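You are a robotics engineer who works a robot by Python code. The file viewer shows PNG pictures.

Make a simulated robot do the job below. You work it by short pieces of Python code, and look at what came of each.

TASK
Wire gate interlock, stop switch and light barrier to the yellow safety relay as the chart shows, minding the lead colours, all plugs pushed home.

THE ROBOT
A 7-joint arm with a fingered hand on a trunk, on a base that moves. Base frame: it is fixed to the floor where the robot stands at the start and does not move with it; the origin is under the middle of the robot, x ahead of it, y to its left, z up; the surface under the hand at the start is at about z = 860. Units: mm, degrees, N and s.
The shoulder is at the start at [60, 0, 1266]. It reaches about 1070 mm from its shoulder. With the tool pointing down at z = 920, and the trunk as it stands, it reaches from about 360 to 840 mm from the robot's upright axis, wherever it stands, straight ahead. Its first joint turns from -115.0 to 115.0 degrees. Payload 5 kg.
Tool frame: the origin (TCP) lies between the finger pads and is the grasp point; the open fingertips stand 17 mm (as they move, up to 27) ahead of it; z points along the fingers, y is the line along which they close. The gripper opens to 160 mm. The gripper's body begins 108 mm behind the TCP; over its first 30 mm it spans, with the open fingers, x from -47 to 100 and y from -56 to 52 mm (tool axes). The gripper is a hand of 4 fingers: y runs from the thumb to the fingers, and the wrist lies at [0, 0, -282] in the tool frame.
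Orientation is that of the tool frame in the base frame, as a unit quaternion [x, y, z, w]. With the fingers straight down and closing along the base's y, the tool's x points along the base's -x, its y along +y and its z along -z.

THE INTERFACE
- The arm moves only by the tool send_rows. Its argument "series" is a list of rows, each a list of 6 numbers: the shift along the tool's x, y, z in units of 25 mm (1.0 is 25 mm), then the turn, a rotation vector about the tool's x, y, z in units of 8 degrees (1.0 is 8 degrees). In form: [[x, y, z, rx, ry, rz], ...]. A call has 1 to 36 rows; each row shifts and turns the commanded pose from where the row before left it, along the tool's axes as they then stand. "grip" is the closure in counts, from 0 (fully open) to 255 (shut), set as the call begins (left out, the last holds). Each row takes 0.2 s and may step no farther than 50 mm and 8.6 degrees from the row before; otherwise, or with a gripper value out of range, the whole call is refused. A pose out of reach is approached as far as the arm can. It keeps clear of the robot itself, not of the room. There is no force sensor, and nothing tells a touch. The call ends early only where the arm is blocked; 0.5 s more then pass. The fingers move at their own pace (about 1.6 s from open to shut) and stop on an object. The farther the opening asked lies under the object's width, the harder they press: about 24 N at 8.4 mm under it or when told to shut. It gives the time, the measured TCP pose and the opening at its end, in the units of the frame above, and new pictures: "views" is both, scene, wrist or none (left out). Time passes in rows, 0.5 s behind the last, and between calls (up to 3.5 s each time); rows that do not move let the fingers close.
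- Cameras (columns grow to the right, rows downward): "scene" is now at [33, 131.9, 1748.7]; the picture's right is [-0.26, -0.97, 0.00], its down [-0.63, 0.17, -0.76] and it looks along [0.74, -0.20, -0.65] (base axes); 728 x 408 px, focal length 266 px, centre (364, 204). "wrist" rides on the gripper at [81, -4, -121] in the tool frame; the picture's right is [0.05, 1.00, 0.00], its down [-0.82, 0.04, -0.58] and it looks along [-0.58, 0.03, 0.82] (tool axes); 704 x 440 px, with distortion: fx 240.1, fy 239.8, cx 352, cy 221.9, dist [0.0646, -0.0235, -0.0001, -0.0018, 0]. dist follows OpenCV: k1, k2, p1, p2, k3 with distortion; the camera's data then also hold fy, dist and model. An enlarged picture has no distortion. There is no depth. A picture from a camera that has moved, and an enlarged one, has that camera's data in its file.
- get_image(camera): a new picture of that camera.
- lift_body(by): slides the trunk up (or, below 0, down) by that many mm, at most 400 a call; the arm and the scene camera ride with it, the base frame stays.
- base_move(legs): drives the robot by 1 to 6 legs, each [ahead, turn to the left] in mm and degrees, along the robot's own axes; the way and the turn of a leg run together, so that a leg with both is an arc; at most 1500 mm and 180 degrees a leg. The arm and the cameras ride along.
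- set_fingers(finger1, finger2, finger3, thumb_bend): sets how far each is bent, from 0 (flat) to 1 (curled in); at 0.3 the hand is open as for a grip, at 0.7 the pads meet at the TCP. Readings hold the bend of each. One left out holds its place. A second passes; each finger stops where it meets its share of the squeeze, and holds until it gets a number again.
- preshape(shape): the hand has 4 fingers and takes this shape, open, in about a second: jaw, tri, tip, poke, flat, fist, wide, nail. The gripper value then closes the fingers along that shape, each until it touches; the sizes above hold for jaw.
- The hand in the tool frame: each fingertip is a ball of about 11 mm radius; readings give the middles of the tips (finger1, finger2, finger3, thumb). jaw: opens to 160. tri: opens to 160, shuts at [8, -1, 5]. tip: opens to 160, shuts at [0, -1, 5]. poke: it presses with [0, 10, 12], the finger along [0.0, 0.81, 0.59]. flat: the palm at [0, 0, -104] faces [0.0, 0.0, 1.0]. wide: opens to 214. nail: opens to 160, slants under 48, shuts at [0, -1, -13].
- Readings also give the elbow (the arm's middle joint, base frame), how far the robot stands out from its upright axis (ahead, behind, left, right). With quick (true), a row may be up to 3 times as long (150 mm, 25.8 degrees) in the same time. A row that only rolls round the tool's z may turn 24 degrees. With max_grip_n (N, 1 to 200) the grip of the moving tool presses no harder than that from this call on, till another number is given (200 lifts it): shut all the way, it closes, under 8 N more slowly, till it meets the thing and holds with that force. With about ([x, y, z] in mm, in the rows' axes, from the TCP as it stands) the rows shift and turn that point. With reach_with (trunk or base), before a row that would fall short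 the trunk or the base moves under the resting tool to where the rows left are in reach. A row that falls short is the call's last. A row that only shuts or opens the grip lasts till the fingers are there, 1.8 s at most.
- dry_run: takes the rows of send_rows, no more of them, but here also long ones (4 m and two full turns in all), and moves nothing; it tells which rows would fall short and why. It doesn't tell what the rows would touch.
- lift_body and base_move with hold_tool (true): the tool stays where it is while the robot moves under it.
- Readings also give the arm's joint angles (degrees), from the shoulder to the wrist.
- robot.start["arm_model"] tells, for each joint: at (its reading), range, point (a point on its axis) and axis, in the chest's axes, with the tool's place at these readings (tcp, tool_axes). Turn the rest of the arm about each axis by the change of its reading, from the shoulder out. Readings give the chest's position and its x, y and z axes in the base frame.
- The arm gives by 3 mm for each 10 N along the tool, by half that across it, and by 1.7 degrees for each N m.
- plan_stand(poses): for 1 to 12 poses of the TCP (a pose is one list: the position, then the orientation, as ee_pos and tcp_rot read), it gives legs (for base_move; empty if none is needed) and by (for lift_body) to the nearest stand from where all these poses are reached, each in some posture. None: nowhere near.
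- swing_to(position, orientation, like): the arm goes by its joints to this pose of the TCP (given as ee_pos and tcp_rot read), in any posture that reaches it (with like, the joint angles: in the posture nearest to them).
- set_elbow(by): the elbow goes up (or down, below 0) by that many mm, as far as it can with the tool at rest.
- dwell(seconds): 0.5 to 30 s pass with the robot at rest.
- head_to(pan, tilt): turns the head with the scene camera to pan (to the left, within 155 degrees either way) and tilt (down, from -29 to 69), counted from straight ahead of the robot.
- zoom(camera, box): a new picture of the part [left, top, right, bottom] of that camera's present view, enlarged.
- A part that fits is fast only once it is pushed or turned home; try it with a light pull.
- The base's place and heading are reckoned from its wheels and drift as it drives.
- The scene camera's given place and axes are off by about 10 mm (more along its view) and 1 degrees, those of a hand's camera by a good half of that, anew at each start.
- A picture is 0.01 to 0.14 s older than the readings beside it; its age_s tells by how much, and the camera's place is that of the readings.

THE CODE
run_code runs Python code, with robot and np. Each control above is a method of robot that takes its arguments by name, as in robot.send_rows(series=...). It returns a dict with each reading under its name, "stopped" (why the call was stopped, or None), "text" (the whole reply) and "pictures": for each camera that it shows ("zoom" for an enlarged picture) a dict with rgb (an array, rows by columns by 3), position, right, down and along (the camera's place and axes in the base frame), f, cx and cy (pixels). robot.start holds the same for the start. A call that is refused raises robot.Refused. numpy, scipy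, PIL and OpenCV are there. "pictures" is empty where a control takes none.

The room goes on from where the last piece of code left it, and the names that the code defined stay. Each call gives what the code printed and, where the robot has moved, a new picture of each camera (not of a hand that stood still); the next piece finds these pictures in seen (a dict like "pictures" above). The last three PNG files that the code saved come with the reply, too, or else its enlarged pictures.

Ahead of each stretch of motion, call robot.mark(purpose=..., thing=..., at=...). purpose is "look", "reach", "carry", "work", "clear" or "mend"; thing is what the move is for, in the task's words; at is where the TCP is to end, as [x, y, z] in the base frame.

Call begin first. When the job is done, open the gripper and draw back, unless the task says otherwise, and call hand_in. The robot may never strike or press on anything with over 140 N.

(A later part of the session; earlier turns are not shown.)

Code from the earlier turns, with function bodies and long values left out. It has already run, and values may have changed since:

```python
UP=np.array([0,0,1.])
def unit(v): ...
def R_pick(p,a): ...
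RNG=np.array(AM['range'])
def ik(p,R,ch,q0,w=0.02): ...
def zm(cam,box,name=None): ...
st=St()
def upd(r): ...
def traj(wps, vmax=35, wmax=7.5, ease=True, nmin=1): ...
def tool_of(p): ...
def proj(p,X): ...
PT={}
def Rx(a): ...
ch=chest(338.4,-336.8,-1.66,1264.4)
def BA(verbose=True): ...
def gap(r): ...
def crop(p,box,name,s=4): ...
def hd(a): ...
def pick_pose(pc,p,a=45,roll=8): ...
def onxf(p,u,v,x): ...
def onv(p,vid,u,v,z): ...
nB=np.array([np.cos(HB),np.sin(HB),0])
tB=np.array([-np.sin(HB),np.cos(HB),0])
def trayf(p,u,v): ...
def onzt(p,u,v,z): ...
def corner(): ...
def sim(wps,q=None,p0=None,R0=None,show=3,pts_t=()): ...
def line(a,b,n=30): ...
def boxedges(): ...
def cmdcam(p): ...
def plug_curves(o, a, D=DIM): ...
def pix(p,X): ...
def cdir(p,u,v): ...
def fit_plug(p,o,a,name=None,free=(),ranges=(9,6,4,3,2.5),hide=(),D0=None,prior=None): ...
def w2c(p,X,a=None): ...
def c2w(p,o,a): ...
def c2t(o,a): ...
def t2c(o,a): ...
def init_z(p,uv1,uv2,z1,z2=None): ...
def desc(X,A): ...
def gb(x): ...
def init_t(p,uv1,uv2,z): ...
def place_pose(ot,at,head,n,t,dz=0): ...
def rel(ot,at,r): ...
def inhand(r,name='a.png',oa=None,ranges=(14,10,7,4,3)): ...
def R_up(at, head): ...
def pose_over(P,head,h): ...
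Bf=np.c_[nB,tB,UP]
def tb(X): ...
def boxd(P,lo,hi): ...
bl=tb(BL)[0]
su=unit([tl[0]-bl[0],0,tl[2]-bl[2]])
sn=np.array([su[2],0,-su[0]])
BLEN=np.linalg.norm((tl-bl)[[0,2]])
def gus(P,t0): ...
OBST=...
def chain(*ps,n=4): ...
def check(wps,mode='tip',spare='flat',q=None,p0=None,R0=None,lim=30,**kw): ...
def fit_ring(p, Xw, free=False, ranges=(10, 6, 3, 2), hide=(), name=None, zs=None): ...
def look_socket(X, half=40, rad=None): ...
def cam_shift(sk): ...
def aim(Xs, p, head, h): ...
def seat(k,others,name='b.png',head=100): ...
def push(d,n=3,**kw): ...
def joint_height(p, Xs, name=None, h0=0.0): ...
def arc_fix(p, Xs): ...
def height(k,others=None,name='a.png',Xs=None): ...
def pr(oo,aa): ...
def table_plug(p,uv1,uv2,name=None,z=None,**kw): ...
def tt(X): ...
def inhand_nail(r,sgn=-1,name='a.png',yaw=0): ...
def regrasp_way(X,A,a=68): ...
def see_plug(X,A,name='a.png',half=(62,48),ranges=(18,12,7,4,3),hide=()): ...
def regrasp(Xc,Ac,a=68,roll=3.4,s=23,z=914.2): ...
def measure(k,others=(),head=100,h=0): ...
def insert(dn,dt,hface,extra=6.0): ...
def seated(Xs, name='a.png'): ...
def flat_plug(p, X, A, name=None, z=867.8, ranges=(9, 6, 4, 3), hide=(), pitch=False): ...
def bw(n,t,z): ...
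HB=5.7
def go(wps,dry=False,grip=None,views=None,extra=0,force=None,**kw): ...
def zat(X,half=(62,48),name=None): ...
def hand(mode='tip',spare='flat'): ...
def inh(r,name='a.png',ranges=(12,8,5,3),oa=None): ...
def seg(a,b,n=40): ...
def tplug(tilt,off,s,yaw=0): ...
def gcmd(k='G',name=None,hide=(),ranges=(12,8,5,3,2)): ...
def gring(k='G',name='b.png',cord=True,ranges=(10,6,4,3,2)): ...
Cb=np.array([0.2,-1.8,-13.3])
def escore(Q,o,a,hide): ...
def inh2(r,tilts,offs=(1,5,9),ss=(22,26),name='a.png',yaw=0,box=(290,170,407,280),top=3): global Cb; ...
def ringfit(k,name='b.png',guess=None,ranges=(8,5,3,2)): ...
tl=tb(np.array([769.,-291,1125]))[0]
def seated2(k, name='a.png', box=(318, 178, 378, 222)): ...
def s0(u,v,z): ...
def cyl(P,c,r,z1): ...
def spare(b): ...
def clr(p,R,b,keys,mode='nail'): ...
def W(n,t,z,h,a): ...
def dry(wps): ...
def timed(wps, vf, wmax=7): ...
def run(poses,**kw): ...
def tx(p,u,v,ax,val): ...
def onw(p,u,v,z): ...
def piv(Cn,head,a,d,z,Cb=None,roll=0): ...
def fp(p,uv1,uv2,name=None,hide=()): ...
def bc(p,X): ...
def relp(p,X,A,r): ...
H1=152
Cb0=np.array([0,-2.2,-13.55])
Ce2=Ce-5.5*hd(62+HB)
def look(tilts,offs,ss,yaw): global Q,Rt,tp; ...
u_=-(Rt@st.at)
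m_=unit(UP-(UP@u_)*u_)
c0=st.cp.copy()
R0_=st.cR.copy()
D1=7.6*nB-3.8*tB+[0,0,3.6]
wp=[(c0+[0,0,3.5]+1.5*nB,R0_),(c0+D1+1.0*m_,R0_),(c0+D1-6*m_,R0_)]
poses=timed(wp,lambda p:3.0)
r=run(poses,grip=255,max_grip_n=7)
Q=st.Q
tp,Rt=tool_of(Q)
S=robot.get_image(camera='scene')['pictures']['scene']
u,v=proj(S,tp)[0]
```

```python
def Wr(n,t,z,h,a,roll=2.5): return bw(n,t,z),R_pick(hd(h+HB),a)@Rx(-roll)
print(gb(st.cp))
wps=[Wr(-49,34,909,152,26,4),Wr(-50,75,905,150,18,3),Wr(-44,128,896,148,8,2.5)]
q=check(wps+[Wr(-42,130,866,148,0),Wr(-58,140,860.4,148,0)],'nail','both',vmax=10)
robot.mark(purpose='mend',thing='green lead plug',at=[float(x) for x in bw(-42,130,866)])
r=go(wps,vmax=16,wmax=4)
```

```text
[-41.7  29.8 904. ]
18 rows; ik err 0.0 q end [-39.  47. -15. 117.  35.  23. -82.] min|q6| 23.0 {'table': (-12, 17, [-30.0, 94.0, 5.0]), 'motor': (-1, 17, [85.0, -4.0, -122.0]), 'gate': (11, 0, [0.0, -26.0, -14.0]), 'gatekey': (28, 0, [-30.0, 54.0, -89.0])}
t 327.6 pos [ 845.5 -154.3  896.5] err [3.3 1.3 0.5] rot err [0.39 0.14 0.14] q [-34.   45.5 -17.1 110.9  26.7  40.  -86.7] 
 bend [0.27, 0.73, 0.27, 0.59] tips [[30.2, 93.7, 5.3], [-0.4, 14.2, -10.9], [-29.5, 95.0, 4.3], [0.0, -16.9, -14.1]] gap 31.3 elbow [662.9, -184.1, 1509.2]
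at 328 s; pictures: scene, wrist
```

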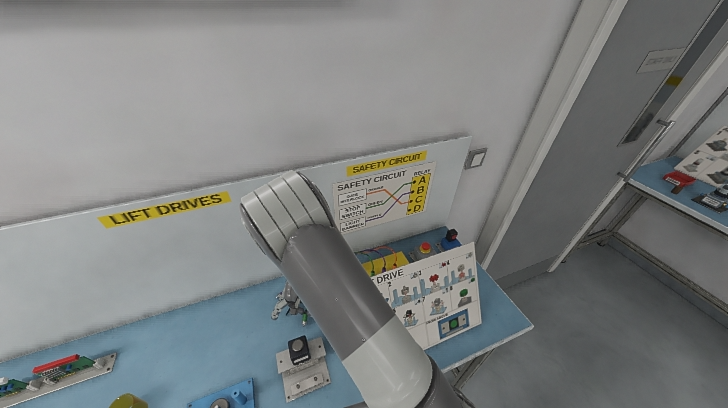

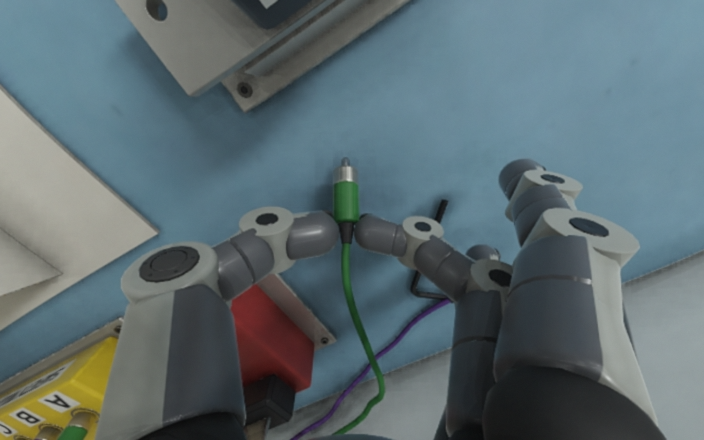

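```python
inh2(r,(32,40,48),offs=(6,10),ss=(42,44),yaw=-3,top=3,box=(285,145,412,265))
Q=st.Q;tp,Rt=tool_of(Q)
for s in (-6.8,0,32.75,45.6): print(s,gb(tp+Rt@(st.ot-s*st.at)),(st.ot-s*st.at-Cb).round(1))
tipT=st.ot+6.8*st.at
for h in (148,140):
  for a in (-8,-14,-20):
    Rn=R_pick(hd(h+HB),a)@Rx(-2.5);P0=bw(-35,135,861);p0=P0-Rn@tipT;A_=Rn@st.at
    print(h,a,gb(p0),'dip',np.degrees(np.arcsin(-A_[2])).round())
    check([(p0+[0,0,4],Rn),(p0+18*A_,Rn)],'held','both',vmax=10)
print(OBST['motor'](np.array([[-140,170,z] for z in (900,950,1000,1050.)])))
```

```text
20.3 pinch s -42.1 off [ 5.2 -0.6 -4. ] tilt 37.2 yaw -3.2
20.3 pinch s -42.7 off [ 7.9 -0.8 -7.1] tilt 41.7 yaw -3.4
20.3 pinch s -42.1 off [ 5.1 -0.6 -3.9] tilt 37.0 yaw -3.2
face [20.05 -3.1  25.  ] pinch s -42.1 off [ 5.3 -0.6 -4. ] tilt 37.3 yaw -3.3 rms 0.45
-6.8 [-66.4 143.1 868.8] [24.4 -1.9 42.9]
0 [-62.2 140.7 873.5] [20.2 -1.6 37.5]
32.75 [-42.1 128.9 896.5] [ 0.4  0.3 11.5]
45.6 [-34.2 124.2 905.5] [-7.4  1.   1.3]
148 -8 [-17.2 126.4 894.6] dip 61.0
7 rows; ik err 0.0 q end [-44.  46. -20. 117.  34.  18. -76.] min|q6| 18.0 {'table': (2, 6, [30.0, 94.0, 5.0]), 'motor': (11, 6, [85.0, -4.0, -122.0])}
148 -14 [-20.2 128.3 896.5] dip 67.0
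8 rows; ik err 0.0 q end [-50.  46. -23. 120.  37.  10. -72.] min|q6| 10.0 {'table': (0, 7, [30.0, 94.0, 5.0]), 'motor': (-3, 7, [85.0, -4.0, -122.0])}
148 -20 [-23.5 130.3 897.9] dip 73.0
8 rows; ik err 0.0 q end [-56.  47. -25. 122.  40.   3. -67.] min|q6| 3.0 {'table': (-2, 7, [30.0, 94.0, 5.0]), 'motor': (-17, 7, [85.0, -4.0, -122.0])}
140 -8 [-18.5 124.  894.6] dip 61.0
7 rows; ik err 0.0 q end [-47.  47. -24. 116.  36.  20. -70.] min|q6| 20.0 {'table': (2, 6, [30.0, 94.0, 5.0]), 'motor': (15, 6, [85.0, -4.0, -122.0])}
140 -14 [-21.3 126.3 896.5] dip 67.0
8 rows; ik err 0.0 q end [-54.  48. -27. 119.  38.  14. -64.] min|q6| 14.0 {'table': (0, 7, [30.0, 94.0, 5.0]), 'motor': (1, 7, [85.0, -4.0, -122.0])}
140 -20 [-24.2 128.8 897.9] dip 73.0
9 rows; ik err 0.0 q end [-62.  50. -31. 121.  40.   9. -59.] min|q6| 9.0 {'table': (-2, 8, [30.0, 94.0, 5.0]), 'motor': (-11, 8, [85.0, -4.0, -122.0])}
[-5. -5. 39. 89.]
at 328 s; pictures: a.png
```

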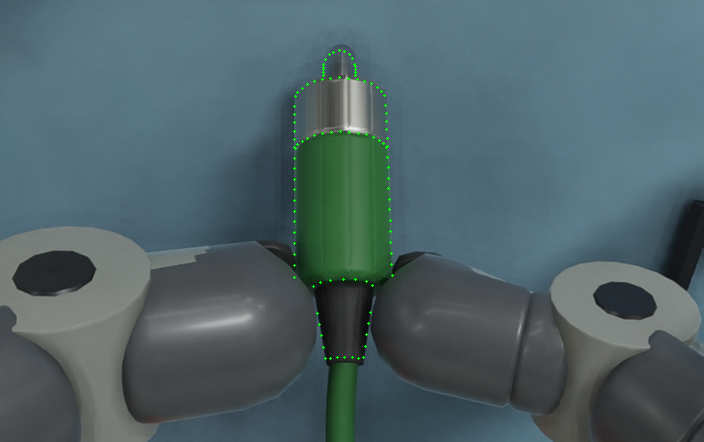

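```python
Rn=R_pick(hd(145+HB),-9)@Rx(-2.5);P0=bw(-40,136,861);p0=P0-Rn@tipT;A_=Rn@st.at
wps=[(p0-5*A_,Rn),(p0,Rn),(p0+9*A_,Rn)]
check(wps+[(p0+18*A_,Rn)],'held','both',vmax=10)
robot.mark(purpose='mend',thing='green lead plug',at=[float(x) for x in p0+17*A_])
poses=traj(wps[:1],vmax=12,wmax=5)+[(p0+k*A_,Rn) for k in (-2,1,3.5,6,8.5)]
r=run(poses,grip=255,max_grip_n=7);print(r['fingertips'])
inh2(r,(36,44,54),offs=(6,10),ss=(34,38,42),yaw=-3,top=3,box=(285,145,412,265))
Q=st.Q;tp,Rt=tool_of(Q)
for s in (-6.8,0,32.75,45.6): print(s,gb(tp+Rt@(st.ot-s*st.at)),(st.ot-s*st.at-Cb).round(1))
```

```text
7 rows; ik err 0.0 q end [-47.  46. -22. 118.  35.  17. -73.] min|q6| 17.0 {'table': (1, 6, [30.0, 94.0, 5.0]), 'motor': (7, 6, [85.0, -4.0, -122.0])}
11 rows t 330.2 pos [ 862.1 -153.3  888.3] err [ 2.6 -0.4  0.9] q [-46.   44.9 -22.  117.9  33.8  17.4 -72.4] gap 31.3
[[30.2, 93.7, 5.3], [-0.4, 14.2, -10.9], [-29.5, 95.0, 4.3], [0.0, -16.9, -14.1]]
24.1 pinch s -39.9 off [ 4.9 -0.3 -6.5] tilt 53.1 yaw -2.0
24.1 pinch s -39.9 off [ 4.8 -0.3 -6.5] tilt 53.1 yaw -2.0
24.1 pinch s -39.9 off [ 4.8 -0.3 -6.5] tilt 53.1 yaw -2.0
face [26.83 -2.45 17.88] pinch s -39.8 off [ 4.9 -0.3 -6.6] tilt 53.3 yaw -2.0 rms 0.51
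-6.8 [-50.7 145.3 862.4] [32.5 -1.1 34.4]
0 [-46.8 142.6 867.2] [27.  -0.9 30.4]
32.75 [-28.  129.5 890.6] [ 0.8  0.3 10.8]
45.6 [-20.7 124.4 899.8] [-9.5  0.7  3.1]
at 331 s; pictures: scene, wrist, a.png
```

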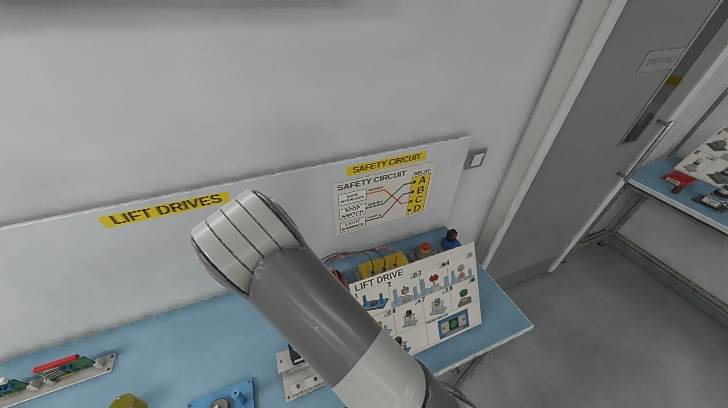

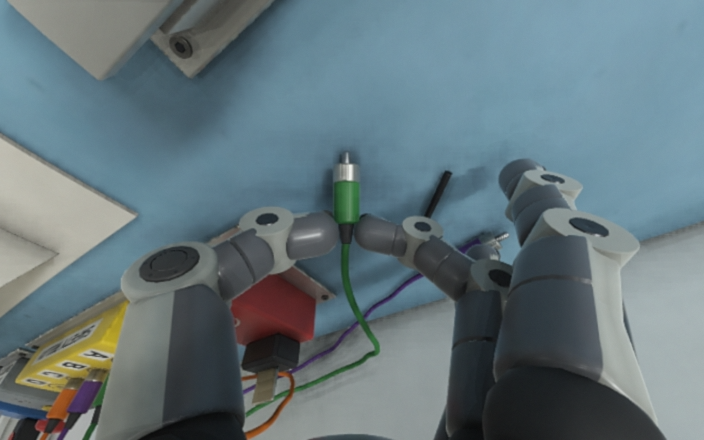

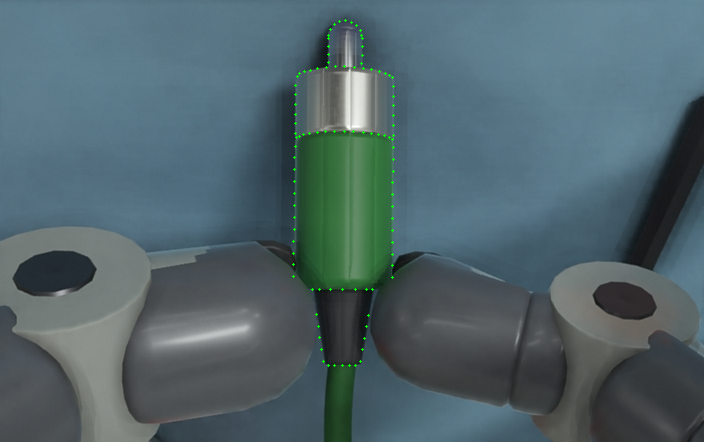

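```python
wps=[Wr(-23,126,873,145,0,3)]
poses=traj(wps,vmax=5,wmax=3);r=run(poses,grip=255,max_grip_n=7)
poses=[(st.cp+[0,0,z],R_pick(hd(145+HB),0)@Rx(-2.5)) for z in (0,-2,-5,-8)]
r=run(poses,grip=218,max_grip_n=5);print(r['fingertips'])
p=zm('wrist',[280,130,420,260],'a.png')
```

```text
6 rows t 332.1 pos [ 866.6 -156.8  875.6] err [ 3.3 -1.3  2.6] q [-36.   47.4 -16.9 111.8  30.8  28.  -79.7] gap 31.3
4 rows t 333.4 pos [ 865.1 -155.7  865.9] err [ 1.8 -0.2  0.9] q [-37.2  48.8 -17.7 111.5  32.7  27.8 -80.7] gap 48.2
[[29.7, 121.5, -12.0], [-0.2, 22.6, -11.8], [-30.5, 121.0, -12.2], [-0.2, -25.6, -13.4]]
at 334 s; pictures: scene, wrist, a.png
```

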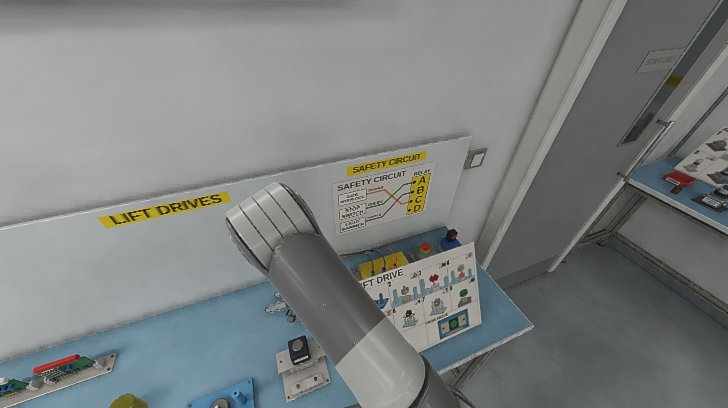

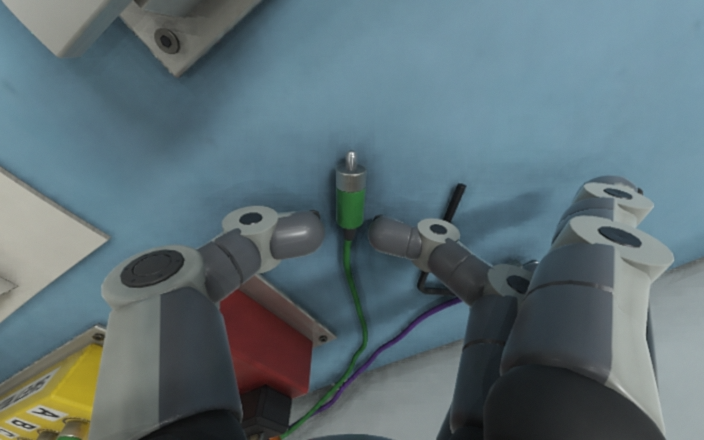

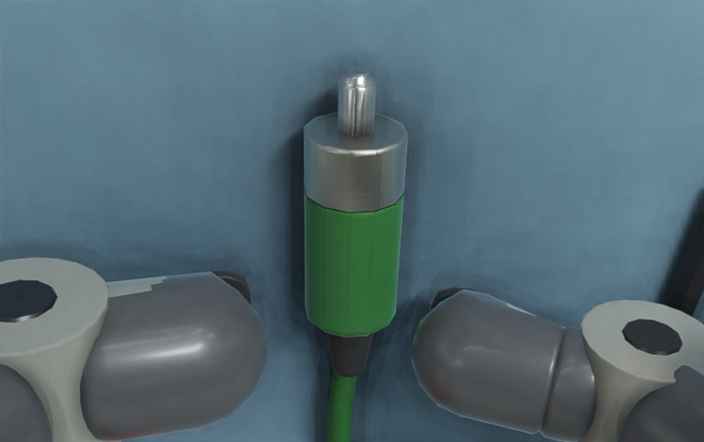

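```python
XG7,AG7=fp(p,(357,74),(345,372),'b.png',hide=[(490,360,80),(180,350,90)]);relp(p,XG7,AG7,r);pG7=p
Cb=np.array([0,-1.5,-12.5])
qS=np.array([-5,55,-5,80,10,60,-140.])
for h in (205,215,220,225,230,240):
    for tl_ in (36,42,48):
        ot_,at_=tplug(tl_,10.5,24,-3);Rw=R_up(at_,h+HB);p0=PT['S']-Rw@ot_
        print(h,tl_,end=' ');check([(p0,Rw)],'held','both',q=qS,p0=p0+[0,0,25],R0=Rw,lim=25)
```

```text
face [ 834.9 -136.9  867.8] head 152.0 up 0.0 rms 0.02 face [-49.3 147.4 867.8] pinch [-31.  135.2 867.8]
tip 1 s 34.9 lat 21.2 z 879.2
tip 3 s 33.6 lat -27.0 z 878.3
hand heading 150.5 plug 152.0
205 36 1 rows; ik err 0.0 q end [  81.   72.   53.   92.  -35.   39. -169.] min|q6| 39.0 {'board': (-2, 0, [0.0, 0.0, -225.0]), 'gusset': (5, 0, [30.0, 84.0, -66.0]), 'relay': (20, 0, [-30.0, 94.0, 5.0]), 'stop': (10, 0, [0.0, -28.0, -15.0]), 'estop': (16, 0, [0.0, -36.0, -17.0])}
205 42 1 rows; ik err 0.0 q end [  87.   80.   61.   91.  -43.   42. -169.] min|q6| 42.0 {'board': (3, 0, [0.0, 0.0, -225.0]), 'gusset': (1, 0, [30.0, 84.0, -66.0]), 'relay': (24, 0, [-30.0, 94.0, 5.0]), 'stop': (10, 0, [0.0, -28.0, -15.0]), 'estop': (16, 0, [0.0, -36.0, -17.0])}
205 48 1 rows; ik err 0.0 q end [  93.   91.   69.   91.  -54.   47. -169.] min|q6| 47.0 {'board': (10, 0, [0.0, 0.0, -225.0]), 'gusset': (-1, 0, [30.0, 84.0, -66.0]), 'relay': (23, 0, [30.0, 94.0, 5.0]), 'stop': (10, 0, [0.0, -28.0, -15.0]), 'estop': (16, 0, [0.0, -28.0, -15.0])}
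215 36 1 rows; ik err 0.1 q end [  87.   89.   73.   85.  -70.   63. -169.] min|q6| 63.0 {'board': (20, 0, [0.0, 0.0, -225.0]), 'gusset': (-3, 0, [30.0, 101.0, -45.0]), 'relay': (21, 0, [-30.0, 94.0, 5.0]), 'stop': (10, 0, [0.0, -28.0, -15.0]), 'estop': (10, 0, [0.0, -36.0, -17.0])}
215 42 1 rows; ik err 6.2 q end [  91.  105.   88.   85.  -90.   75. -169.] min|q6| 75.0 {'gusset': (-6, 0, [30.0, 101.0, -45.0]), 'stop': (10, 0, [0.0, -28.0, -15.0]), 'estop': (11, 0, [0.0, -36.0, -17.0])}
215 48 1 rows; ik err 20.1 q end [  94.  109.   90.   87.  -90.   74. -169.] min|q6| 74.0 {'gusset': (-8, 0, [30.0, 101.0, -45.0]), 'stop': (10, 0, [0.0, -28.0, -15.0]), 'estop': (10, 0, [0.0, -36.0, -17.0]), 'lbhead': (24, 0, [0.0, -68.0, -48.0])}
220 36 1 rows; ik err 13.6 q end [  88.  100.   85.   85.  -90.   76. -169.] min|q6| 76.0 {'board': (18, 0, 'arm'), 'gusset': (-7, 0, [30.0, 109.0, -35.0]), 'relay': (24, 0, [-30.0, 94.0, 5.0]), 'stop': (10, 0, [0.0, -28.0, -15.0]), 'estop': (8, 0, [0.0, -36.0, -17.0]), 'lbhead': (24, 0, [0.0, -68.0, -48.0])}
220 42 1 rows; ik err 26.5 q end [  91.  104.   87.   86.  -90.   75. -169.] min|q6| 75.0 {'board': (17, 0, 'arm'), 'gusset': (-9, 0, [30.0, 109.0, -35.0]), 'stop': (10, 0, [0.0, -28.0, -15.0]), 'estop': (8, 0, [0.0, -36.0, -17.0]), 'lbhead': (23, 0, [0.0, -68.0, -48.0])}
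220 48 1 rows; ik err 40.5 q end [  93.  108.   89.   88.  -90.   74. -169.] min|q6| 74.0 {'board': (19, 0, 'arm'), 'gusset': (-9, 0, [30.0, 109.0, -35.0]), 'stop': (10, 0, [0.0, -36.0, -17.0]), 'estop': (8, 0, [0.0, -36.0, -17.0]), 'lbhead': (22, 0, [0.0, -68.0, -48.0])}
225 36 1 rows; ik err 33.7 q end [  87.   98.   84.   86.  -90.   76. -169.] min|q6| 76.0 {'board': (11, 0, 'arm'), 'gusset': (-11, 0, [30.0, 114.0, -28.0]), 'stop': (10, 0, [0.0, -36.0, -17.0]), 'estop': (5, 0, [0.0, -36.0, -17.0]), 'lbhead': (24, 0, [0.0, -68.0, -48.0])}
225 42 1 rows; ik err 46.9 q end [  90.  102.   86.   88.  -90.   75. -169.] min|q6| 75.0 {'board': (8, 0, 'arm'), 'gusset': (-11, 0, [30.0, 114.0, -28.0]), 'stop': (10, 0, [0.0, -36.0, -17.0]), 'estop': (5, 0, [0.0, -36.0, -17.0]), 'lbhead': (23, 0, [0.0, -68.0, -48.0])}
225 48 1 rows; ik err 60.9 q end [  92.  106.   88.   89.  -90.   74. -169.] min|q6| 74.0 {'board': (10, 0, 'arm'), 'gusset': (-12, 0, [30.0, 114.0, -28.0]), 'stop': (9, 0, [0.0, -36.0, -17.0]), 'estop': (4, 0, [0.0, -36.0, -17.0]), 'lbhead': (22, 0, [0.0, -68.0, -48.0])}
230 36 1 rows; ik err 53.6 q end [  87.   96.   83.   88.  -90.   75. -169.] min|q6| 75.0 {'board': (5, 0, 'arm'), 'gusset': (-9, 0, [30.0, 119.0, -21.0]), 'stop': (10, 0, [0.0, -36.0, -17.0]), 'estop': (2, 0, [0.0, -36.0, -17.0])}
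230 42 1 rows; ik err 67.1 q end [  89.  100.   85.   89.  -90.   75. -169.] min|q6| 75.0 {'board': (0, 0, 'arm'), 'gusset': (-9, 0, [30.0, 119.0, -21.0]), 'stop': (9, 0, [0.0, -36.0, -17.0]), 'estop': (2, 0, [0.0, -36.0, -17.0]), 'lbhead': (24, 0, [0.0, -68.0, -48.0])}
230 48 1 rows; ik err 81.3 q end [  91.  104.   87.   90.  -90.   75. -169.] min|q6| 75.0 {'board': (0, 0, 'arm'), 'gusset': (-9, 0, [30.0, 119.0, -21.0]), 'stop': (9, 0, [0.0, -36.0, -17.0]), 'estop': (1, 0, [0.0, -36.0, -17.0]), 'lbhead': (23, 0, [0.0, -68.0, -48.0])}
240 36 1 rows; ik err 92.9 q end [  86.   93.   80.   91.  -90.   73. -169.] min|q6| 73.0 {'board': (-1, 0, 'arm'), 'gusset': (6, 0, [30.0, 124.0, -14.0]), 'stop': (9, 0, [0.0, -44.0, -18.0]), 'estop': (-5, 0, [0.0, -36.0, -17.0])}
240 42 1 rows; ik err 107.3 q end [  88.   97.   83.   91.  -90.   74. -169.] min|q6| 74.0 {'board': (-9, 0, 'arm'), 'gusset': (5, 0, [30.0, 124.0, -14.0]), 'stop': (9, 0, [0.0, -44.0, -18.0]), 'estop': (-5, 0, [0.0, -36.0, -17.0])}
240 48 1 rows; ik err 121.9 q end [  90.  101.   86.   92.  -90.   75. -169.] min|q6| 75.0 {'board': (-13, 0, 'arm'), 'gusset': (4, 0, [-30.0, 114.0, -28.0]), 'stop': (9, 0, [0.0, -44.0, -18.0]), 'estop': (-5, 0, [0.0, -36.0, -17.0]), 'lb': (22, 0, [85.0, -4.0, -122.0]), 'lbhead': (22, 0, [0.0, -59.0, -68.0])}
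at 334 s; pictures: b.png
```

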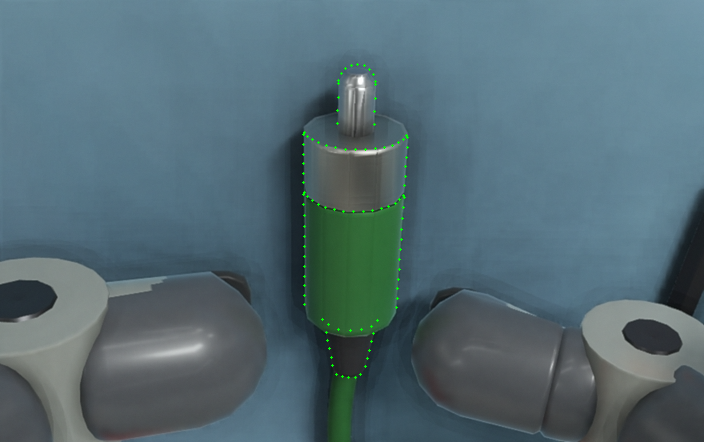

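```python
rng=np.random.default_rng(0)
def armclr(pts,keys=('board','gusset','panel','table','lbhead')):
    arm=np.array(chain(np.r_[pts[5],58],np.r_[pts[4],48],np.r_[pts[3],68],np.r_[pts[1],62],n=7));P=tb(arm[:,:3])
    return min((round(float((OBST[k](P)-arm[:,3]).min())),k) for k in keys)
def multi(p,R,ch_,n=30):
    out=[]
    for i in range(n):
        q0=rng.uniform(RNG[:,0]*0.8+RNG[:,1]*0.2,RNG[:,0]*0.2+RNG[:,1]*0.8)
        q,e,pts=ik(p,R,ch_,q0,w=0.005)
        if e<1: out.append((q,pts))
    return out
for h,tl_ in ((210,38),(215,42)):
    ot_,at_=tplug(tl_,10.5,24,-3);Rw=R_up(at_,h+HB);p0=PT['S']-Rw@ot_
    print(h,tl_)
    for q,pts in sorted(multi(p0,Rw,ch,40),key=lambda x:(x[0][5]>0,x[0][0])): print(q.round(),'elbow',pts[3].round(),armclr(pts))
```

```text
210 38
[  11.   74.  -54.   88.  -51. -101.  -15.] elbow [ 762. -450. 1347.] (-5, 'board')
[ 13.  72. -50.  88. -56. -97. -17.] elbow [ 755. -461. 1362.] (-3, 'board')
[ 15.  69. -46.  88. -62. -93. -19.] elbow [ 746. -473. 1376.] (-1, 'board')
[ 15.  69. -45.  88. -62. -92. -19.] elbow [ 745. -475. 1378.] (0, 'board')
[ 16.  69. -45.  88. -63. -92. -19.] elbow [ 744. -475. 1379.] (0, 'board')
[ 16.  68. -44.  88. -63. -91. -19.] elbow [ 743. -477. 1380.] (0, 'board')
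[ 24.  62. -31.  88. -78. -79. -23.] elbow [ 712. -515. 1413.] (7, 'board')
[ 26.  62. -28.  88. -81. -77. -23.] elbow [ 705. -522. 1418.] (8, 'board')
[ 30.  60. -22.  88. -87. -72. -24.] elbow [ 690. -538. 1427.] (11, 'board')
[ 34.  59. -16.  88. -93. -68. -24.] elbow [ 675. -553. 1433.] (13, 'board')
[ 34.  59. -16.  88. -93. -68. -24.] elbow [ 675. -554. 1433.] (13, 'board')
[  42.   57.   -6.   88. -104.  -61.  -23.] elbow [ 649. -580. 1439.] (13, 'board')
[  43.   57.   -4.   88. -106.  -60.  -22.] elbow [ 643. -585. 1440.] (13, 'board')
[  46.   57.   -0.   88. -110.  -58.  -21.] elbow [ 633. -594. 1440.] (13, 'board')
[  47.   57.    1.   88. -112.  -57.  -21.] elbow [ 629. -598. 1440.] (13, 'board')
[  51.   58.    8.   88. -119.  -53.  -19.] elbow [ 612. -613. 1439.] (13, 'board')
[  52.   58.    8.   88. -120.  -53.  -18.] elbow [ 610. -615. 1438.] (13, 'board')
[  54.   58.   11.   88. -123.  -52.  -17.] elbow [ 602. -621. 1437.] (13, 'board')
[  57.   58.   15.   88. -128.  -50.  -15.] elbow [ 591. -630. 1434.] (13, 'board')
[  86.  128.  115.   88.  113. -104.   74.] elbow [ 445. -654. 1041.] (13, 'board')
[ 87.  85.  68.  88. 147. -53.  43.] elbow [ 441. -725. 1281.] (13, 'board')
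[ 89. 123. 109.  88. 115. -98.  72.] elbow [ 434. -669. 1062.] (13, 'board')
[ 89.  90.  73.  88. 140. -58.  49.] elbow [ 430. -726. 1251.] (13, 'board')
[ 89.  91.  74.  88. 139. -59.  50.] elbow [ 429. -726. 1246.] (13, 'board')
[ 11.  74. -54.  88.  66. 101. 103.] elbow [ 762. -450. 1347.] (-5, 'board')
[ 12.  72. -51.  88.  65.  98. 104.] elbow [ 756. -458. 1358.] (-4, 'board')
[ 16.  68. -44.  88.  62.  91. 107.] elbow [ 742. -479. 1382.] (1, 'board')
[ 24.  63. -32.  88.  57.  80. 112.] elbow [ 714. -512. 1412.] (7, 'board')
[ 27.  61. -27.  88.  55.  76. 114.] elbow [ 703. -524. 1419.] (9, 'board')
[ 33.  59. -18.  88.  50.  69. 118.] elbow [ 679. -550. 1432.] (13, 'board')
[ 38.  58. -10.  88.  46.  64. 122.] elbow [ 660. -569. 1437.] (13, 'board')
[ 49.  57.   5.  88.  35.  55. 131.] elbow [ 619. -606. 1440.] (13, 'board')
[ 57.  59.  16.  88.  25.  50. 139.] elbow [ 589. -632. 1434.] (13, 'board')
[ 59.  59.  18.  88.  23.  49. 141.] elbow [ 583. -637. 1432.] (13, 'board')
[ 67.  62.  30.  88.   8.  44. 153.] elbow [ 548. -665. 1415.] (13, 'board')
[  86.   81.   63.   88.  -52.   50. -169.] elbow [ 452. -722. 1305.] (13, 'board')
[  86.   81.   63.   88.  -52.   50. -169.] elbow [ 452. -722. 1305.] (13, 'board')
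[  86.   81.   63.   88.  -52.   50. -169.] elbow [ 452. -722. 1305.] (13, 'board')
[  86.   81.   63.   88.  -52.   50. -169.] elbow [ 452. -722. 1305.] (13, 'board')
[  89.   90.   73.   88.  -69.   57. -163.] elbow [ 432. -726. 1256.] (13, 'board')
215 42
[   4.  107.  -90.   84.   30. -161.   37.] elbow [ 763. -412. 1151.] (-47, 'board')
[   5.   94.  -75.   84.   -9. -136.    8.] elbow [ 776. -424. 1229.] (-29, 'board')
[  10.   83.  -62.   84.  -34. -118.   -8.] elbow [ 770. -449. 1296.] (-11, 'board')
[  15.   75.  -51.   84.  -51. -106.  -16.] elbow [ 754. -476. 1341.] (2, 'board')
[  17.   72.  -47.   84.  -57. -101.  -18.] elbow [ 746. -488. 1355.] (7, 'board')
[ 21.  69. -41.  84. -65. -95. -21.] elbow [ 733. -504. 1373.] (10, 'board')
[ 22.  68. -38.  84. -67. -93. -22.] elbow [ 729. -510. 1378.] (11, 'board')
[ 22.  68. -38.  84. -68. -93. -22.] elbow [ 727. -511. 1380.] (12, 'board')
[ 25.  67. -34.  84. -72. -90. -23.] elbow [ 719. -521. 1388.] (13, 'board')
[ 25.  66. -33.  84. -73. -89. -23.] elbow [ 718. -523. 1389.] (14, 'board')
[ 27.  65. -31.  84. -76. -87. -24.] elbow [ 711. -530. 1395.] (15, 'board')
[ 27.  65. -30.  84. -76. -86. -24.] elbow [ 710. -530. 1395.] (15, 'board')
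[ 27.  65. -30.  84. -76. -86. -24.] elbow [ 710. -531. 1395.] (15, 'board')
[ 31.  63. -24.  84. -83. -82. -24.] elbow [ 695. -546. 1405.] (18, 'board')
[ 32.  63. -22.  84. -85. -80. -25.] elbow [ 690. -552. 1408.] (19, 'board')
[ 32.  63. -22.  84. -86. -80. -25.] elbow [ 689. -553. 1409.] (19, 'board')
[ 33.  63. -21.  84. -86. -79. -25.] elbow [ 688. -554. 1409.] (19, 'board')
[ 34.  62. -20.  84. -88. -78. -25.] elbow [ 684. -559. 1411.] (20, 'board')
[ 37.  61. -15.  84. -93. -75. -25.] elbow [ 671. -571. 1416.] (22, 'board')
[  46.   60.   -2.   84. -106.  -67.  -23.] elbow [ 639. -601. 1422.] (26, 'board')
[  46.   60.   -2.   84. -106.  -66.  -23.] elbow [ 637. -602. 1422.] (26, 'board')
[  50.   60.    3.   84. -112.  -63.  -22.] elbow [ 623. -615. 1421.] (28, 'board')
[  57.   61.   14.   84. -124.  -58.  -18.] elbow [ 594. -638. 1417.] (32, 'board')
[ 90. 115.  98.  84. 126. -87.  58.] elbow [ 426. -694. 1109.] (33, 'board')
[  7.  89. -69.  84.  68. 128.  89.] elbow [ 775. -434. 1261.] (-21, 'board')
[ 16.  73. -48.  84.  61. 103.  98.] elbow [ 749. -483. 1350.] (5, 'board')
[ 18.  72. -45.  84.  60. 100.  99.] elbow [ 744. -491. 1359.] (8, 'board')
[ 25.  66. -33.  84.  55.  89. 105.] elbow [ 717. -523. 1390.] (14, 'board')
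[ 30.  64. -26.  84.  51.  83. 108.] elbow [ 699. -543. 1403.] (17, 'board')
[ 35.  62. -18.  84.  47.  77. 112.] elbow [ 681. -562. 1412.] (20, 'board')
[ 35.  62. -18.  84.  47.  77. 112.] elbow [ 681. -562. 1412.] (20, 'board')
[ 35.  62. -18.  84.  47.  77. 112.] elbow [ 679. -563. 1413.] (20, 'board')
[ 41.  61.  -9.  84.  42.  71. 116.] elbow [ 657. -584. 1419.] (24, 'board')
[ 42.  61.  -8.  84.  41.  70. 117.] elbow [ 654. -587. 1420.] (24, 'board')
[ 46.  60.  -2.  84.  37.  67. 121.] elbow [ 637. -602. 1422.] (26, 'board')
at 334 s; pictures: none, as the robot has not moved
```

```python
print(tl,bl,su,sn,BLEN)
def hclr(p,R,mode,sp,keys):
    H=hand(mode,sp);P=tb(p+H[:,:3]@R.T);return {k:round(float((OBST[k](P)-H[:,3]).min())) for k in keys}
for h in (195,200,205,208,212,216):
    for tl_ in (38,44,50,58):
        ot_,at_=tplug(tl_,10.5,14.5+13*np.cos(np.radians(tl_)),-3);Rw=R_up(at_,h+HB);p0=PT['S']-Rw@ot_
        print(h,tl_,'bent',hclr(p0,Rw,'held','bent',('board','gusset','estop','relay','stop')),'flat',hclr(p0,Rw,'nail','flat',('board','gusset','estop','relay')))
```

```text
[-1.30249908e+02  5.72830905e-01  1.12500000e+03] [-279.28827968    1.01457195  864.        ] [0.49677531 0.         0.86787919] [ 0.86787919  0.         -0.49677531] 300.2121307249732
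195 38 bent {'board': -25, 'gusset': 16, 'estop': 21, 'relay': 10, 'stop': 11} flat {'board': -25, 'gusset': 11, 'estop': 22, 'relay': 26}
195 44 bent {'board': -21, 'gusset': 12, 'estop': 21, 'relay': 8, 'stop': 10} flat {'board': -21, 'gusset': 6, 'estop': 22, 'relay': 24}
195 50 bent {'board': -15, 'gusset': 9, 'estop': 21, 'relay': 6, 'stop': 8} flat {'board': -15, 'gusset': 2, 'estop': 22, 'relay': 23}
195 58 bent {'board': -8, 'gusset': 6, 'estop': 21, 'relay': 3, 'stop': 7} flat {'board': -8, 'gusset': -2, 'estop': 22, 'relay': 22}
200 38 bent {'board': -13, 'gusset': 15, 'estop': 19, 'relay': 18, 'stop': 11} flat {'board': -13, 'gusset': 9, 'estop': 20, 'relay': 35}
200 44 bent {'board': -8, 'gusset': 12, 'estop': 19, 'relay': 16, 'stop': 10} flat {'board': -8, 'gusset': 5, 'estop': 20, 'relay': 34}
200 50 bent {'board': -1, 'gusset': 10, 'estop': 19, 'relay': 14, 'stop': 8} flat {'board': -1, 'gusset': 1, 'estop': 20, 'relay': 32}
200 58 bent {'board': 6, 'gusset': 7, 'estop': 18, 'relay': 11, 'stop': 7} flat {'board': 6, 'gusset': -4, 'estop': 19, 'relay': 31}
205 38 bent {'board': -1, 'gusset': 13, 'estop': 16, 'relay': 22, 'stop': 11} flat {'board': -1, 'gusset': 4, 'estop': 18, 'relay': 39}
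205 44 bent {'board': 5, 'gusset': 11, 'estop': 16, 'relay': 25, 'stop': 10} flat {'board': 5, 'gusset': 0, 'estop': 18, 'relay': 41}
205 50 bent {'board': 12, 'gusset': 9, 'estop': 16, 'relay': 22, 'stop': 8} flat {'board': 12, 'gusset': -2, 'estop': 18, 'relay': 41}
205 58 bent {'board': 21, 'gusset': 7, 'estop': 16, 'relay': 20, 'stop': 7} flat {'board': 21, 'gusset': -4, 'estop': 17, 'relay': 40}
208 38 bent {'board': 6, 'gusset': 13, 'estop': 15, 'relay': 22, 'stop': 11} flat {'board': 6, 'gusset': 2, 'estop': 16, 'relay': 41}
208 44 bent {'board': 13, 'gusset': 11, 'estop': 15, 'relay': 25, 'stop': 10} flat {'board': 13, 'gusset': -1, 'estop': 16, 'relay': 43}
208 50 bent {'board': 20, 'gusset': 10, 'estop': 14, 'relay': 27, 'stop': 8} flat {'board': 20, 'gusset': -4, 'estop': 16, 'relay': 45}
208 58 bent {'board': 30, 'gusset': 8, 'estop': 14, 'relay': 25, 'stop': 7} flat {'board': 30, 'gusset': -7, 'estop': 16, 'relay': 45}
212 38 bent {'board': 15, 'gusset': 12, 'estop': 12, 'relay': 22, 'stop': 11} flat {'board': 15, 'gusset': -1, 'estop': 15, 'relay': 44}
212 44 bent {'board': 23, 'gusset': 11, 'estop': 12, 'relay': 25, 'stop': 10} flat {'board': 23, 'gusset': -3, 'estop': 14, 'relay': 46}
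212 50 bent {'board': 31, 'gusset': 10, 'estop': 12, 'relay': 28, 'stop': 8} flat {'board': 31, 'gusset': -4, 'estop': 14, 'relay': 49}
212 58 bent {'board': 41, 'gusset': 9, 'estop': 12, 'relay': 32, 'stop': 7} flat {'board': 41, 'gusset': -7, 'estop': 14, 'relay': 52}
216 38 bent {'board': 25, 'gusset': 10, 'estop': 10, 'relay': 24, 'stop': 11} flat {'board': 25, 'gusset': -5, 'estop': 12, 'relay': 48}
216 44 bent {'board': 33, 'gusset': 9, 'estop': 10, 'relay': 27, 'stop': 10} flat {'board': 33, 'gusset': -7, 'estop': 12, 'relay': 50}
216 50 bent {'board': 41, 'gusset': 9, 'estop': 10, 'relay': 30, 'stop': 8} flat {'board': 41, 'gusset': -9, 'estop': 12, 'relay': 53}
216 58 bent {'board': 52, 'gusset': 8, 'estop': 9, 'relay': 34, 'stop': 7} flat {'board': 52, 'gusset': -9, 'estop': 12, 'relay': 56}
at 334 s; pictures: none, as the robot has not moved
```

```python
Rn=R_pick(AG7,0)@Rx(-2.5)
Xp=bc(pG7,XG7-15.5*AG7);pn=Xp-Rn@np.array([0,-1.7,-12.5]);pn[2]=860.4
print(gb(pn),gb(st.cp))
check([(pn,Rn)],'nail','flat',vmax=5,lim=20)
mid=st.cp+0.75*(pn-st.cp);mid[2]=863.5
poses=traj([(mid,Rn),(pn,Rn)],vmax=7)
r=run(poses)
p=zat(XG7-15*AG7,(75,55),'a.png')
XG8,AG8=flat_plug(p,XG7,AG7,'b.png',ranges=(10,7,5,3),hide=[(490,260,80),(190,260,90)]);relp(p,XG8,AG8,r)
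```

```text
[-36.8 138.8 860.4] [-23. 126. 865.]
6 rows; ik err 0.0 q end [-39.  49. -17. 113.  34.  26. -80.] min|q6| 26.0 {'table': (1, 5, [0.0, -26.0, -14.0]), 'motor': (9, 5, [85.0, -4.0, -122.0])}
5 rows t 335.9 pos [ 850.7 -143.2  862.6] err [2.4 1.  2.2] q [-38.2  48.6 -16.5 112.9  33.4  25.8 -80.1] gap 48.2
face [ 833.6 -137.6  867.8] head 152.1 up 0.0 rms 0.63 face [-50.7 146.8 867.8] pinch [-32.4 134.6 867.8]
tip 1 s 16.6 lat 24.8 z 873.9
tip 3 s 16.4 lat -23.4 z 873.2
hand heading 151.9 plug 152.1
at 336 s; pictures: scene, wrist, a.png, b.png
```

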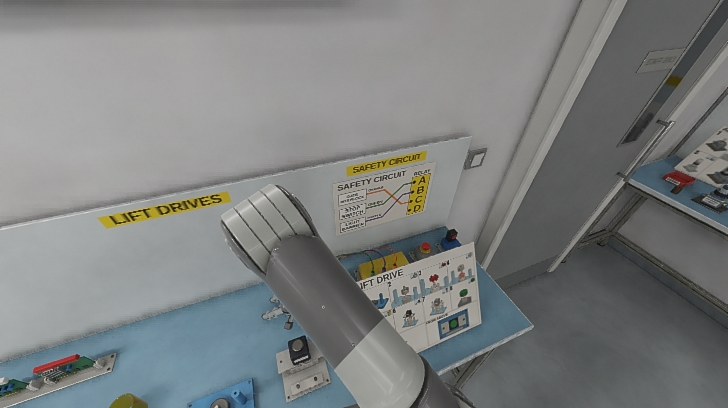

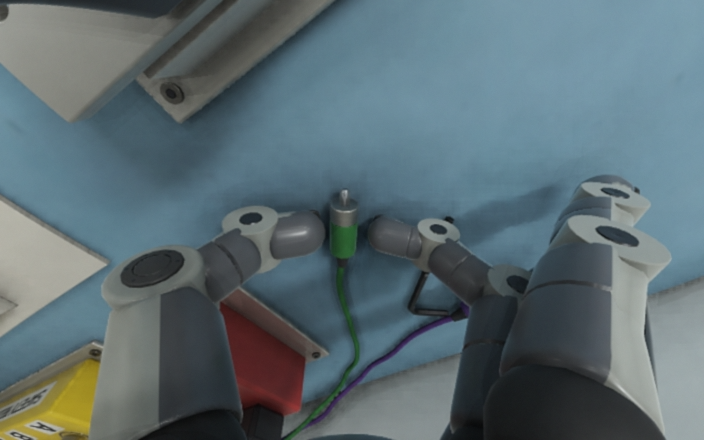

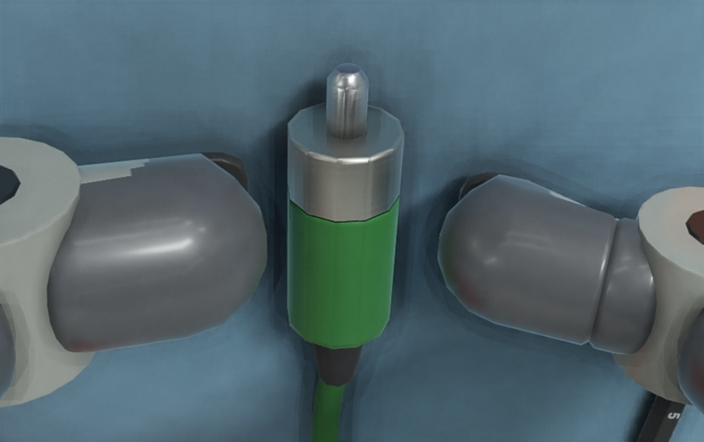

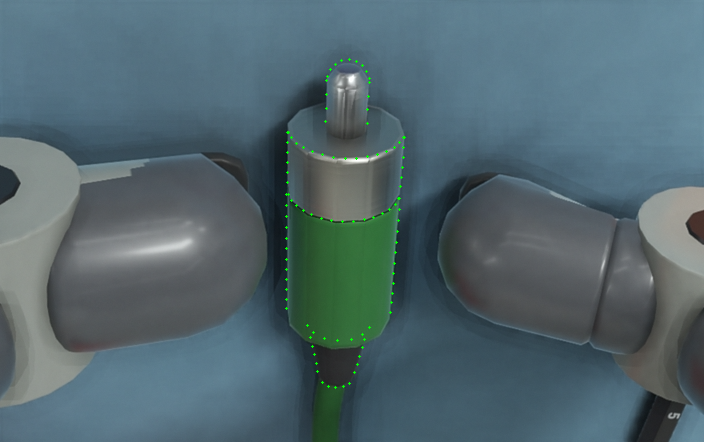

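```python
r=robot.send_rows(series=[[0.]*6],grip=255,max_grip_n=5);upd(r);print(r['time_s'],gap(r),r['bend'],r['fingertips'])
if 29<gap(r)<35:
    hov=piv(Ce2,H1,14,21,934,Cb0,1)
    robot.mark(purpose='carry',thing='green lead plug',at=[float(x) for x in hov[0]])
    c=st.cp.copy();R_=st.cR.copy()
    wps=[(c+[0,0,18],R_),Wr(-42,118,905,149,5,2),Wr(-52,70,921,151,11,1.5),hov]
    check(wps,'held','both',lim=20)
    poses=timed(wps,lambda p:7 if p[2]<880 else (18 if np.linalg.norm(p-hov[0])>14 else 9),wmax=4)
    r=run(poses);print(r['fingertips'])
    look((80,88,95),(7,10),(15,18),0)
```

```text
337.2 33.4 [0.11, 0.73, 0.11, 0.58] [[29.5, 113.3, -4.5], [0.2, 14.5, -12.0], [-30.7, 111.1, -3.0], [-0.5, -18.8, -14.6]]
6 rows; ik err 0.0 q end [-24.  44. -19. 111.  17.  51. -99.] min|q6| 27.0 {'table': (3, 0, [-30.0, 94.0, 5.0])}
11 rows t 339.9 pos [ 841.3 -245.3  922.7] err [3.2 2.  1.8] q [-23.5  43.7 -17.9 110.   16.1  51.2 -98.1] gap 31.8
[[30.4, 105.4, -0.5], [0.2, 14.5, -12.0], [-29.6, 106.3, -0.4], [-0.3, -17.2, -14.0]]
19.5 pinch s -15.1 off [ 1.2  0.8 -9.8] tilt 83.4 yaw -3.6
19.4 pinch s -15.1 off [ 1.2  0.8 -9.9] tilt 83.4 yaw -3.6
19.0 pinch s -13.1 off [  2.5   0.9 -14. ] tilt 80.1 yaw -4.0
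face [13.76 -3.06 -1.47] pinch s -15.2 off [ 1.2  0.8 -9.7] tilt 83.1 yaw -3.5 rms 0.66
0 [-67.   42.4 926.4]
23 [-46.2  32.9 923.6]
32.75 [-37.4  28.9 922.4]
45.6 [-25.8  23.6 920.8]
Cb [-52.   35.9 934.3]
at 341 s; pictures: scene, wrist, a.png
```

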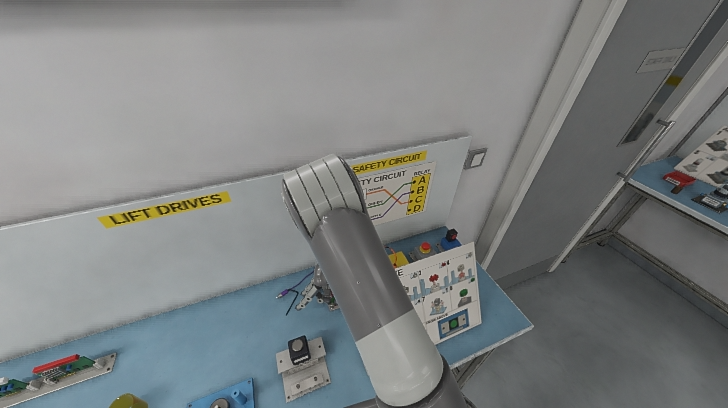

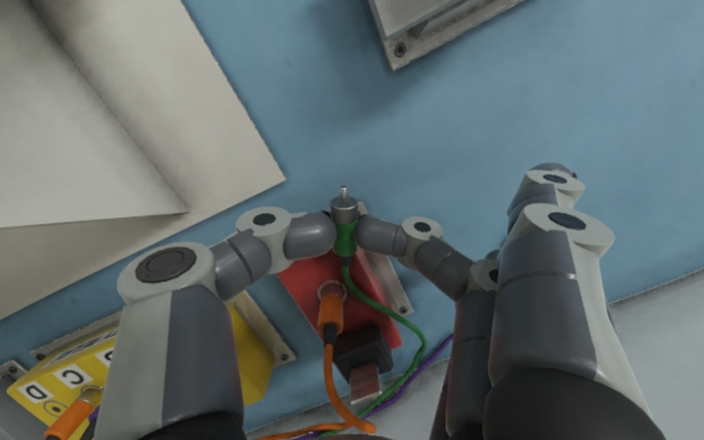

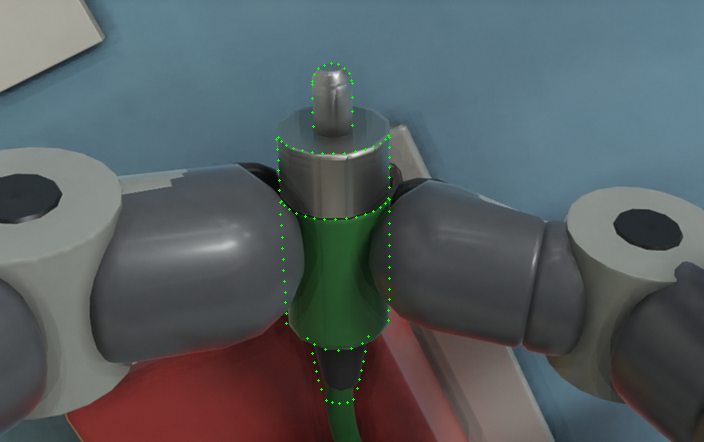

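```python
Ce3=Ce2-1.2*hd(62+HB)
pv=[piv(Ce3,H1,16,20,924,Cb0,1.5),piv(Ce3,H1,19,19.5,916,Cb0,2),piv(Ce3,H1,26,19.3,908.7,Cb0,2.5)]
robot.mark(purpose='work',thing='green lead plug',at=[float(x) for x in pv[-1][0]])
poses=timed(pv,lambda p:6 if p[2]>912 else 3.0,wmax=3.0);print(len(poses))
r=run(poses,grip=255,max_grip_n=7);print(r['fingertips'])
look((28,36,44),(7,10),(22,26),-3)
```

```text
8
8 rows t 342.5 pos [ 837.1 -246.3  899.4] err [0.2 1.4 2.8] q [ -16.8   52.2  -15.   100.2   12.7   66.5 -105.3] gap 31.4
[[29.7, 105.6, 0.1], [0.7, 12.1, -12.2], [-29.6, 106.3, -0.4], [0.0, -19.2, -14.0]]
19.2 pinch s -20.8 off [ 6.6 -0.8 -5.7] tilt 40.5 yaw -4.2
19.2 pinch s -20.8 off [ 6.6 -0.8 -5.7] tilt 40.3 yaw -4.2
19.2 pinch s -20.8 off [ 6.6 -0.8 -5.7] tilt 40.3 yaw -4.2
face [ 7.18 -4.28  8.34] pinch s -20.8 off [ 6.5 -0.8 -5.6] tilt 40.2 yaw -4.2 rms 0.58
0 [-69.7  39.2 893.9]
23 [-50.7  30.  903.2]
32.75 [-42.7  26.1 907.1]
45.6 [-32.1  21.  912.2]
Cb [-56.2  31.4 910.1]
at 343 s; pictures: scene, wrist, a.png
```

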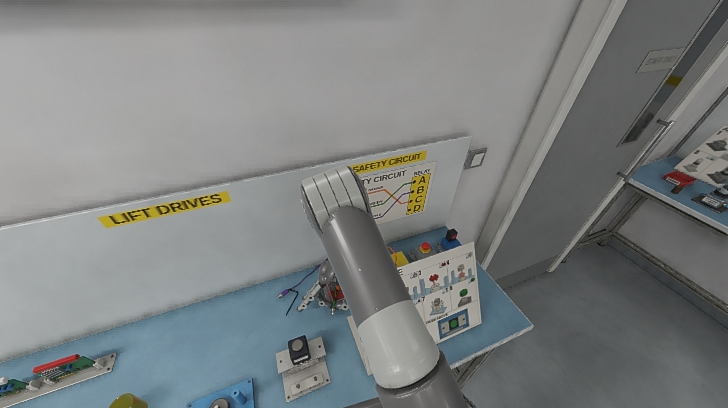

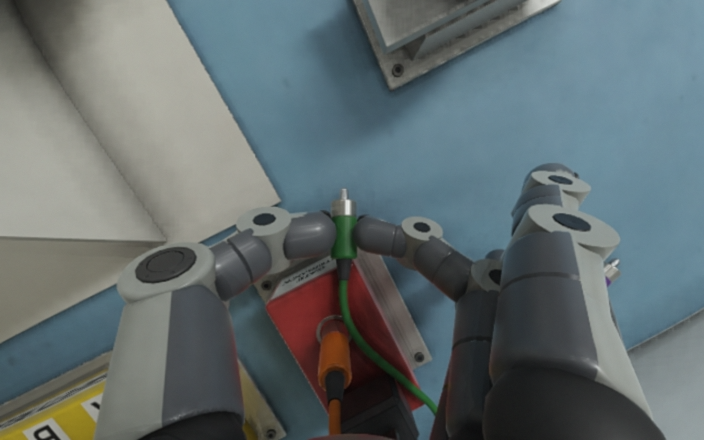

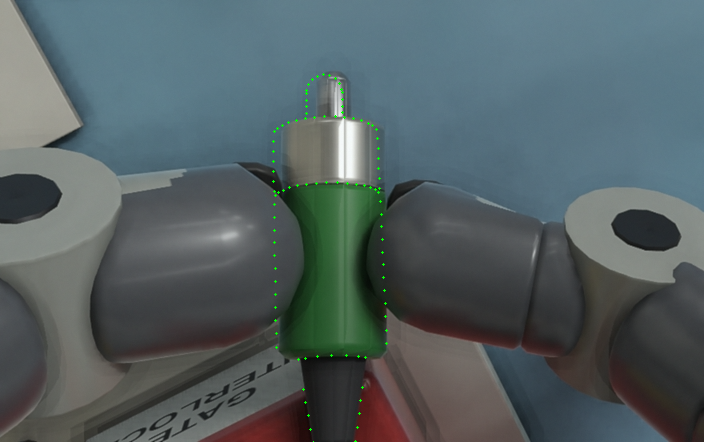

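```python
r=push(np.array([0,0,-2.0])-0.8*hd(H1+HB),2,grip=255,max_grip_n=7)
r=robot.send_rows(series=[[0.]*6],grip=255,max_grip_n=22);upd(r);print(r['time_s'],gap(r),r['bend'],r['fingertips'])
look((28,36,44),(7,10),(21,24),-1)
```

```text
t 343.5 None pos [ 838.4 -246.7  896.2] err [0.8 1.3 1.6] tips [0.7, 12.1, -12.2] [0.0, -19.2, -14.0] 31.4 [0.15, 0.73, 0.15, 0.58]
344.2 30.4 [0.19, 0.73, 0.19, 0.58] [[30.3, 105.0, -0.1], [0.7, 12.1, -12.2], [-29.6, 103.6, 0.1], [0.0, -18.2, -13.8]]
19.6 pinch s -23.3 off [ 8.6 -0.8 -5.3] tilt 31.5 yaw -2.2
19.5 pinch s -23.3 off [ 8.7 -0.8 -5.5] tilt 31.9 yaw -2.2
19.5 pinch s -23.3 off [ 8.7 -0.8 -5.4] tilt 31.9 yaw -2.2
face [ 3.95 -3.11 12.24] pinch s -23.3 off [ 8.7 -0.8 -5.5] tilt 32.0 yaw -2.2 rms 0.57
0 [-65.7  39.8 886.9]
23 [-48.5  30.5 899. ]
32.75 [-41.2  26.6 904.2]
45.6 [-31.6  21.4 911. ]
Cb [-53.7  31.8 907.9]
at 344 s; pictures: scene, wrist, a.png
```

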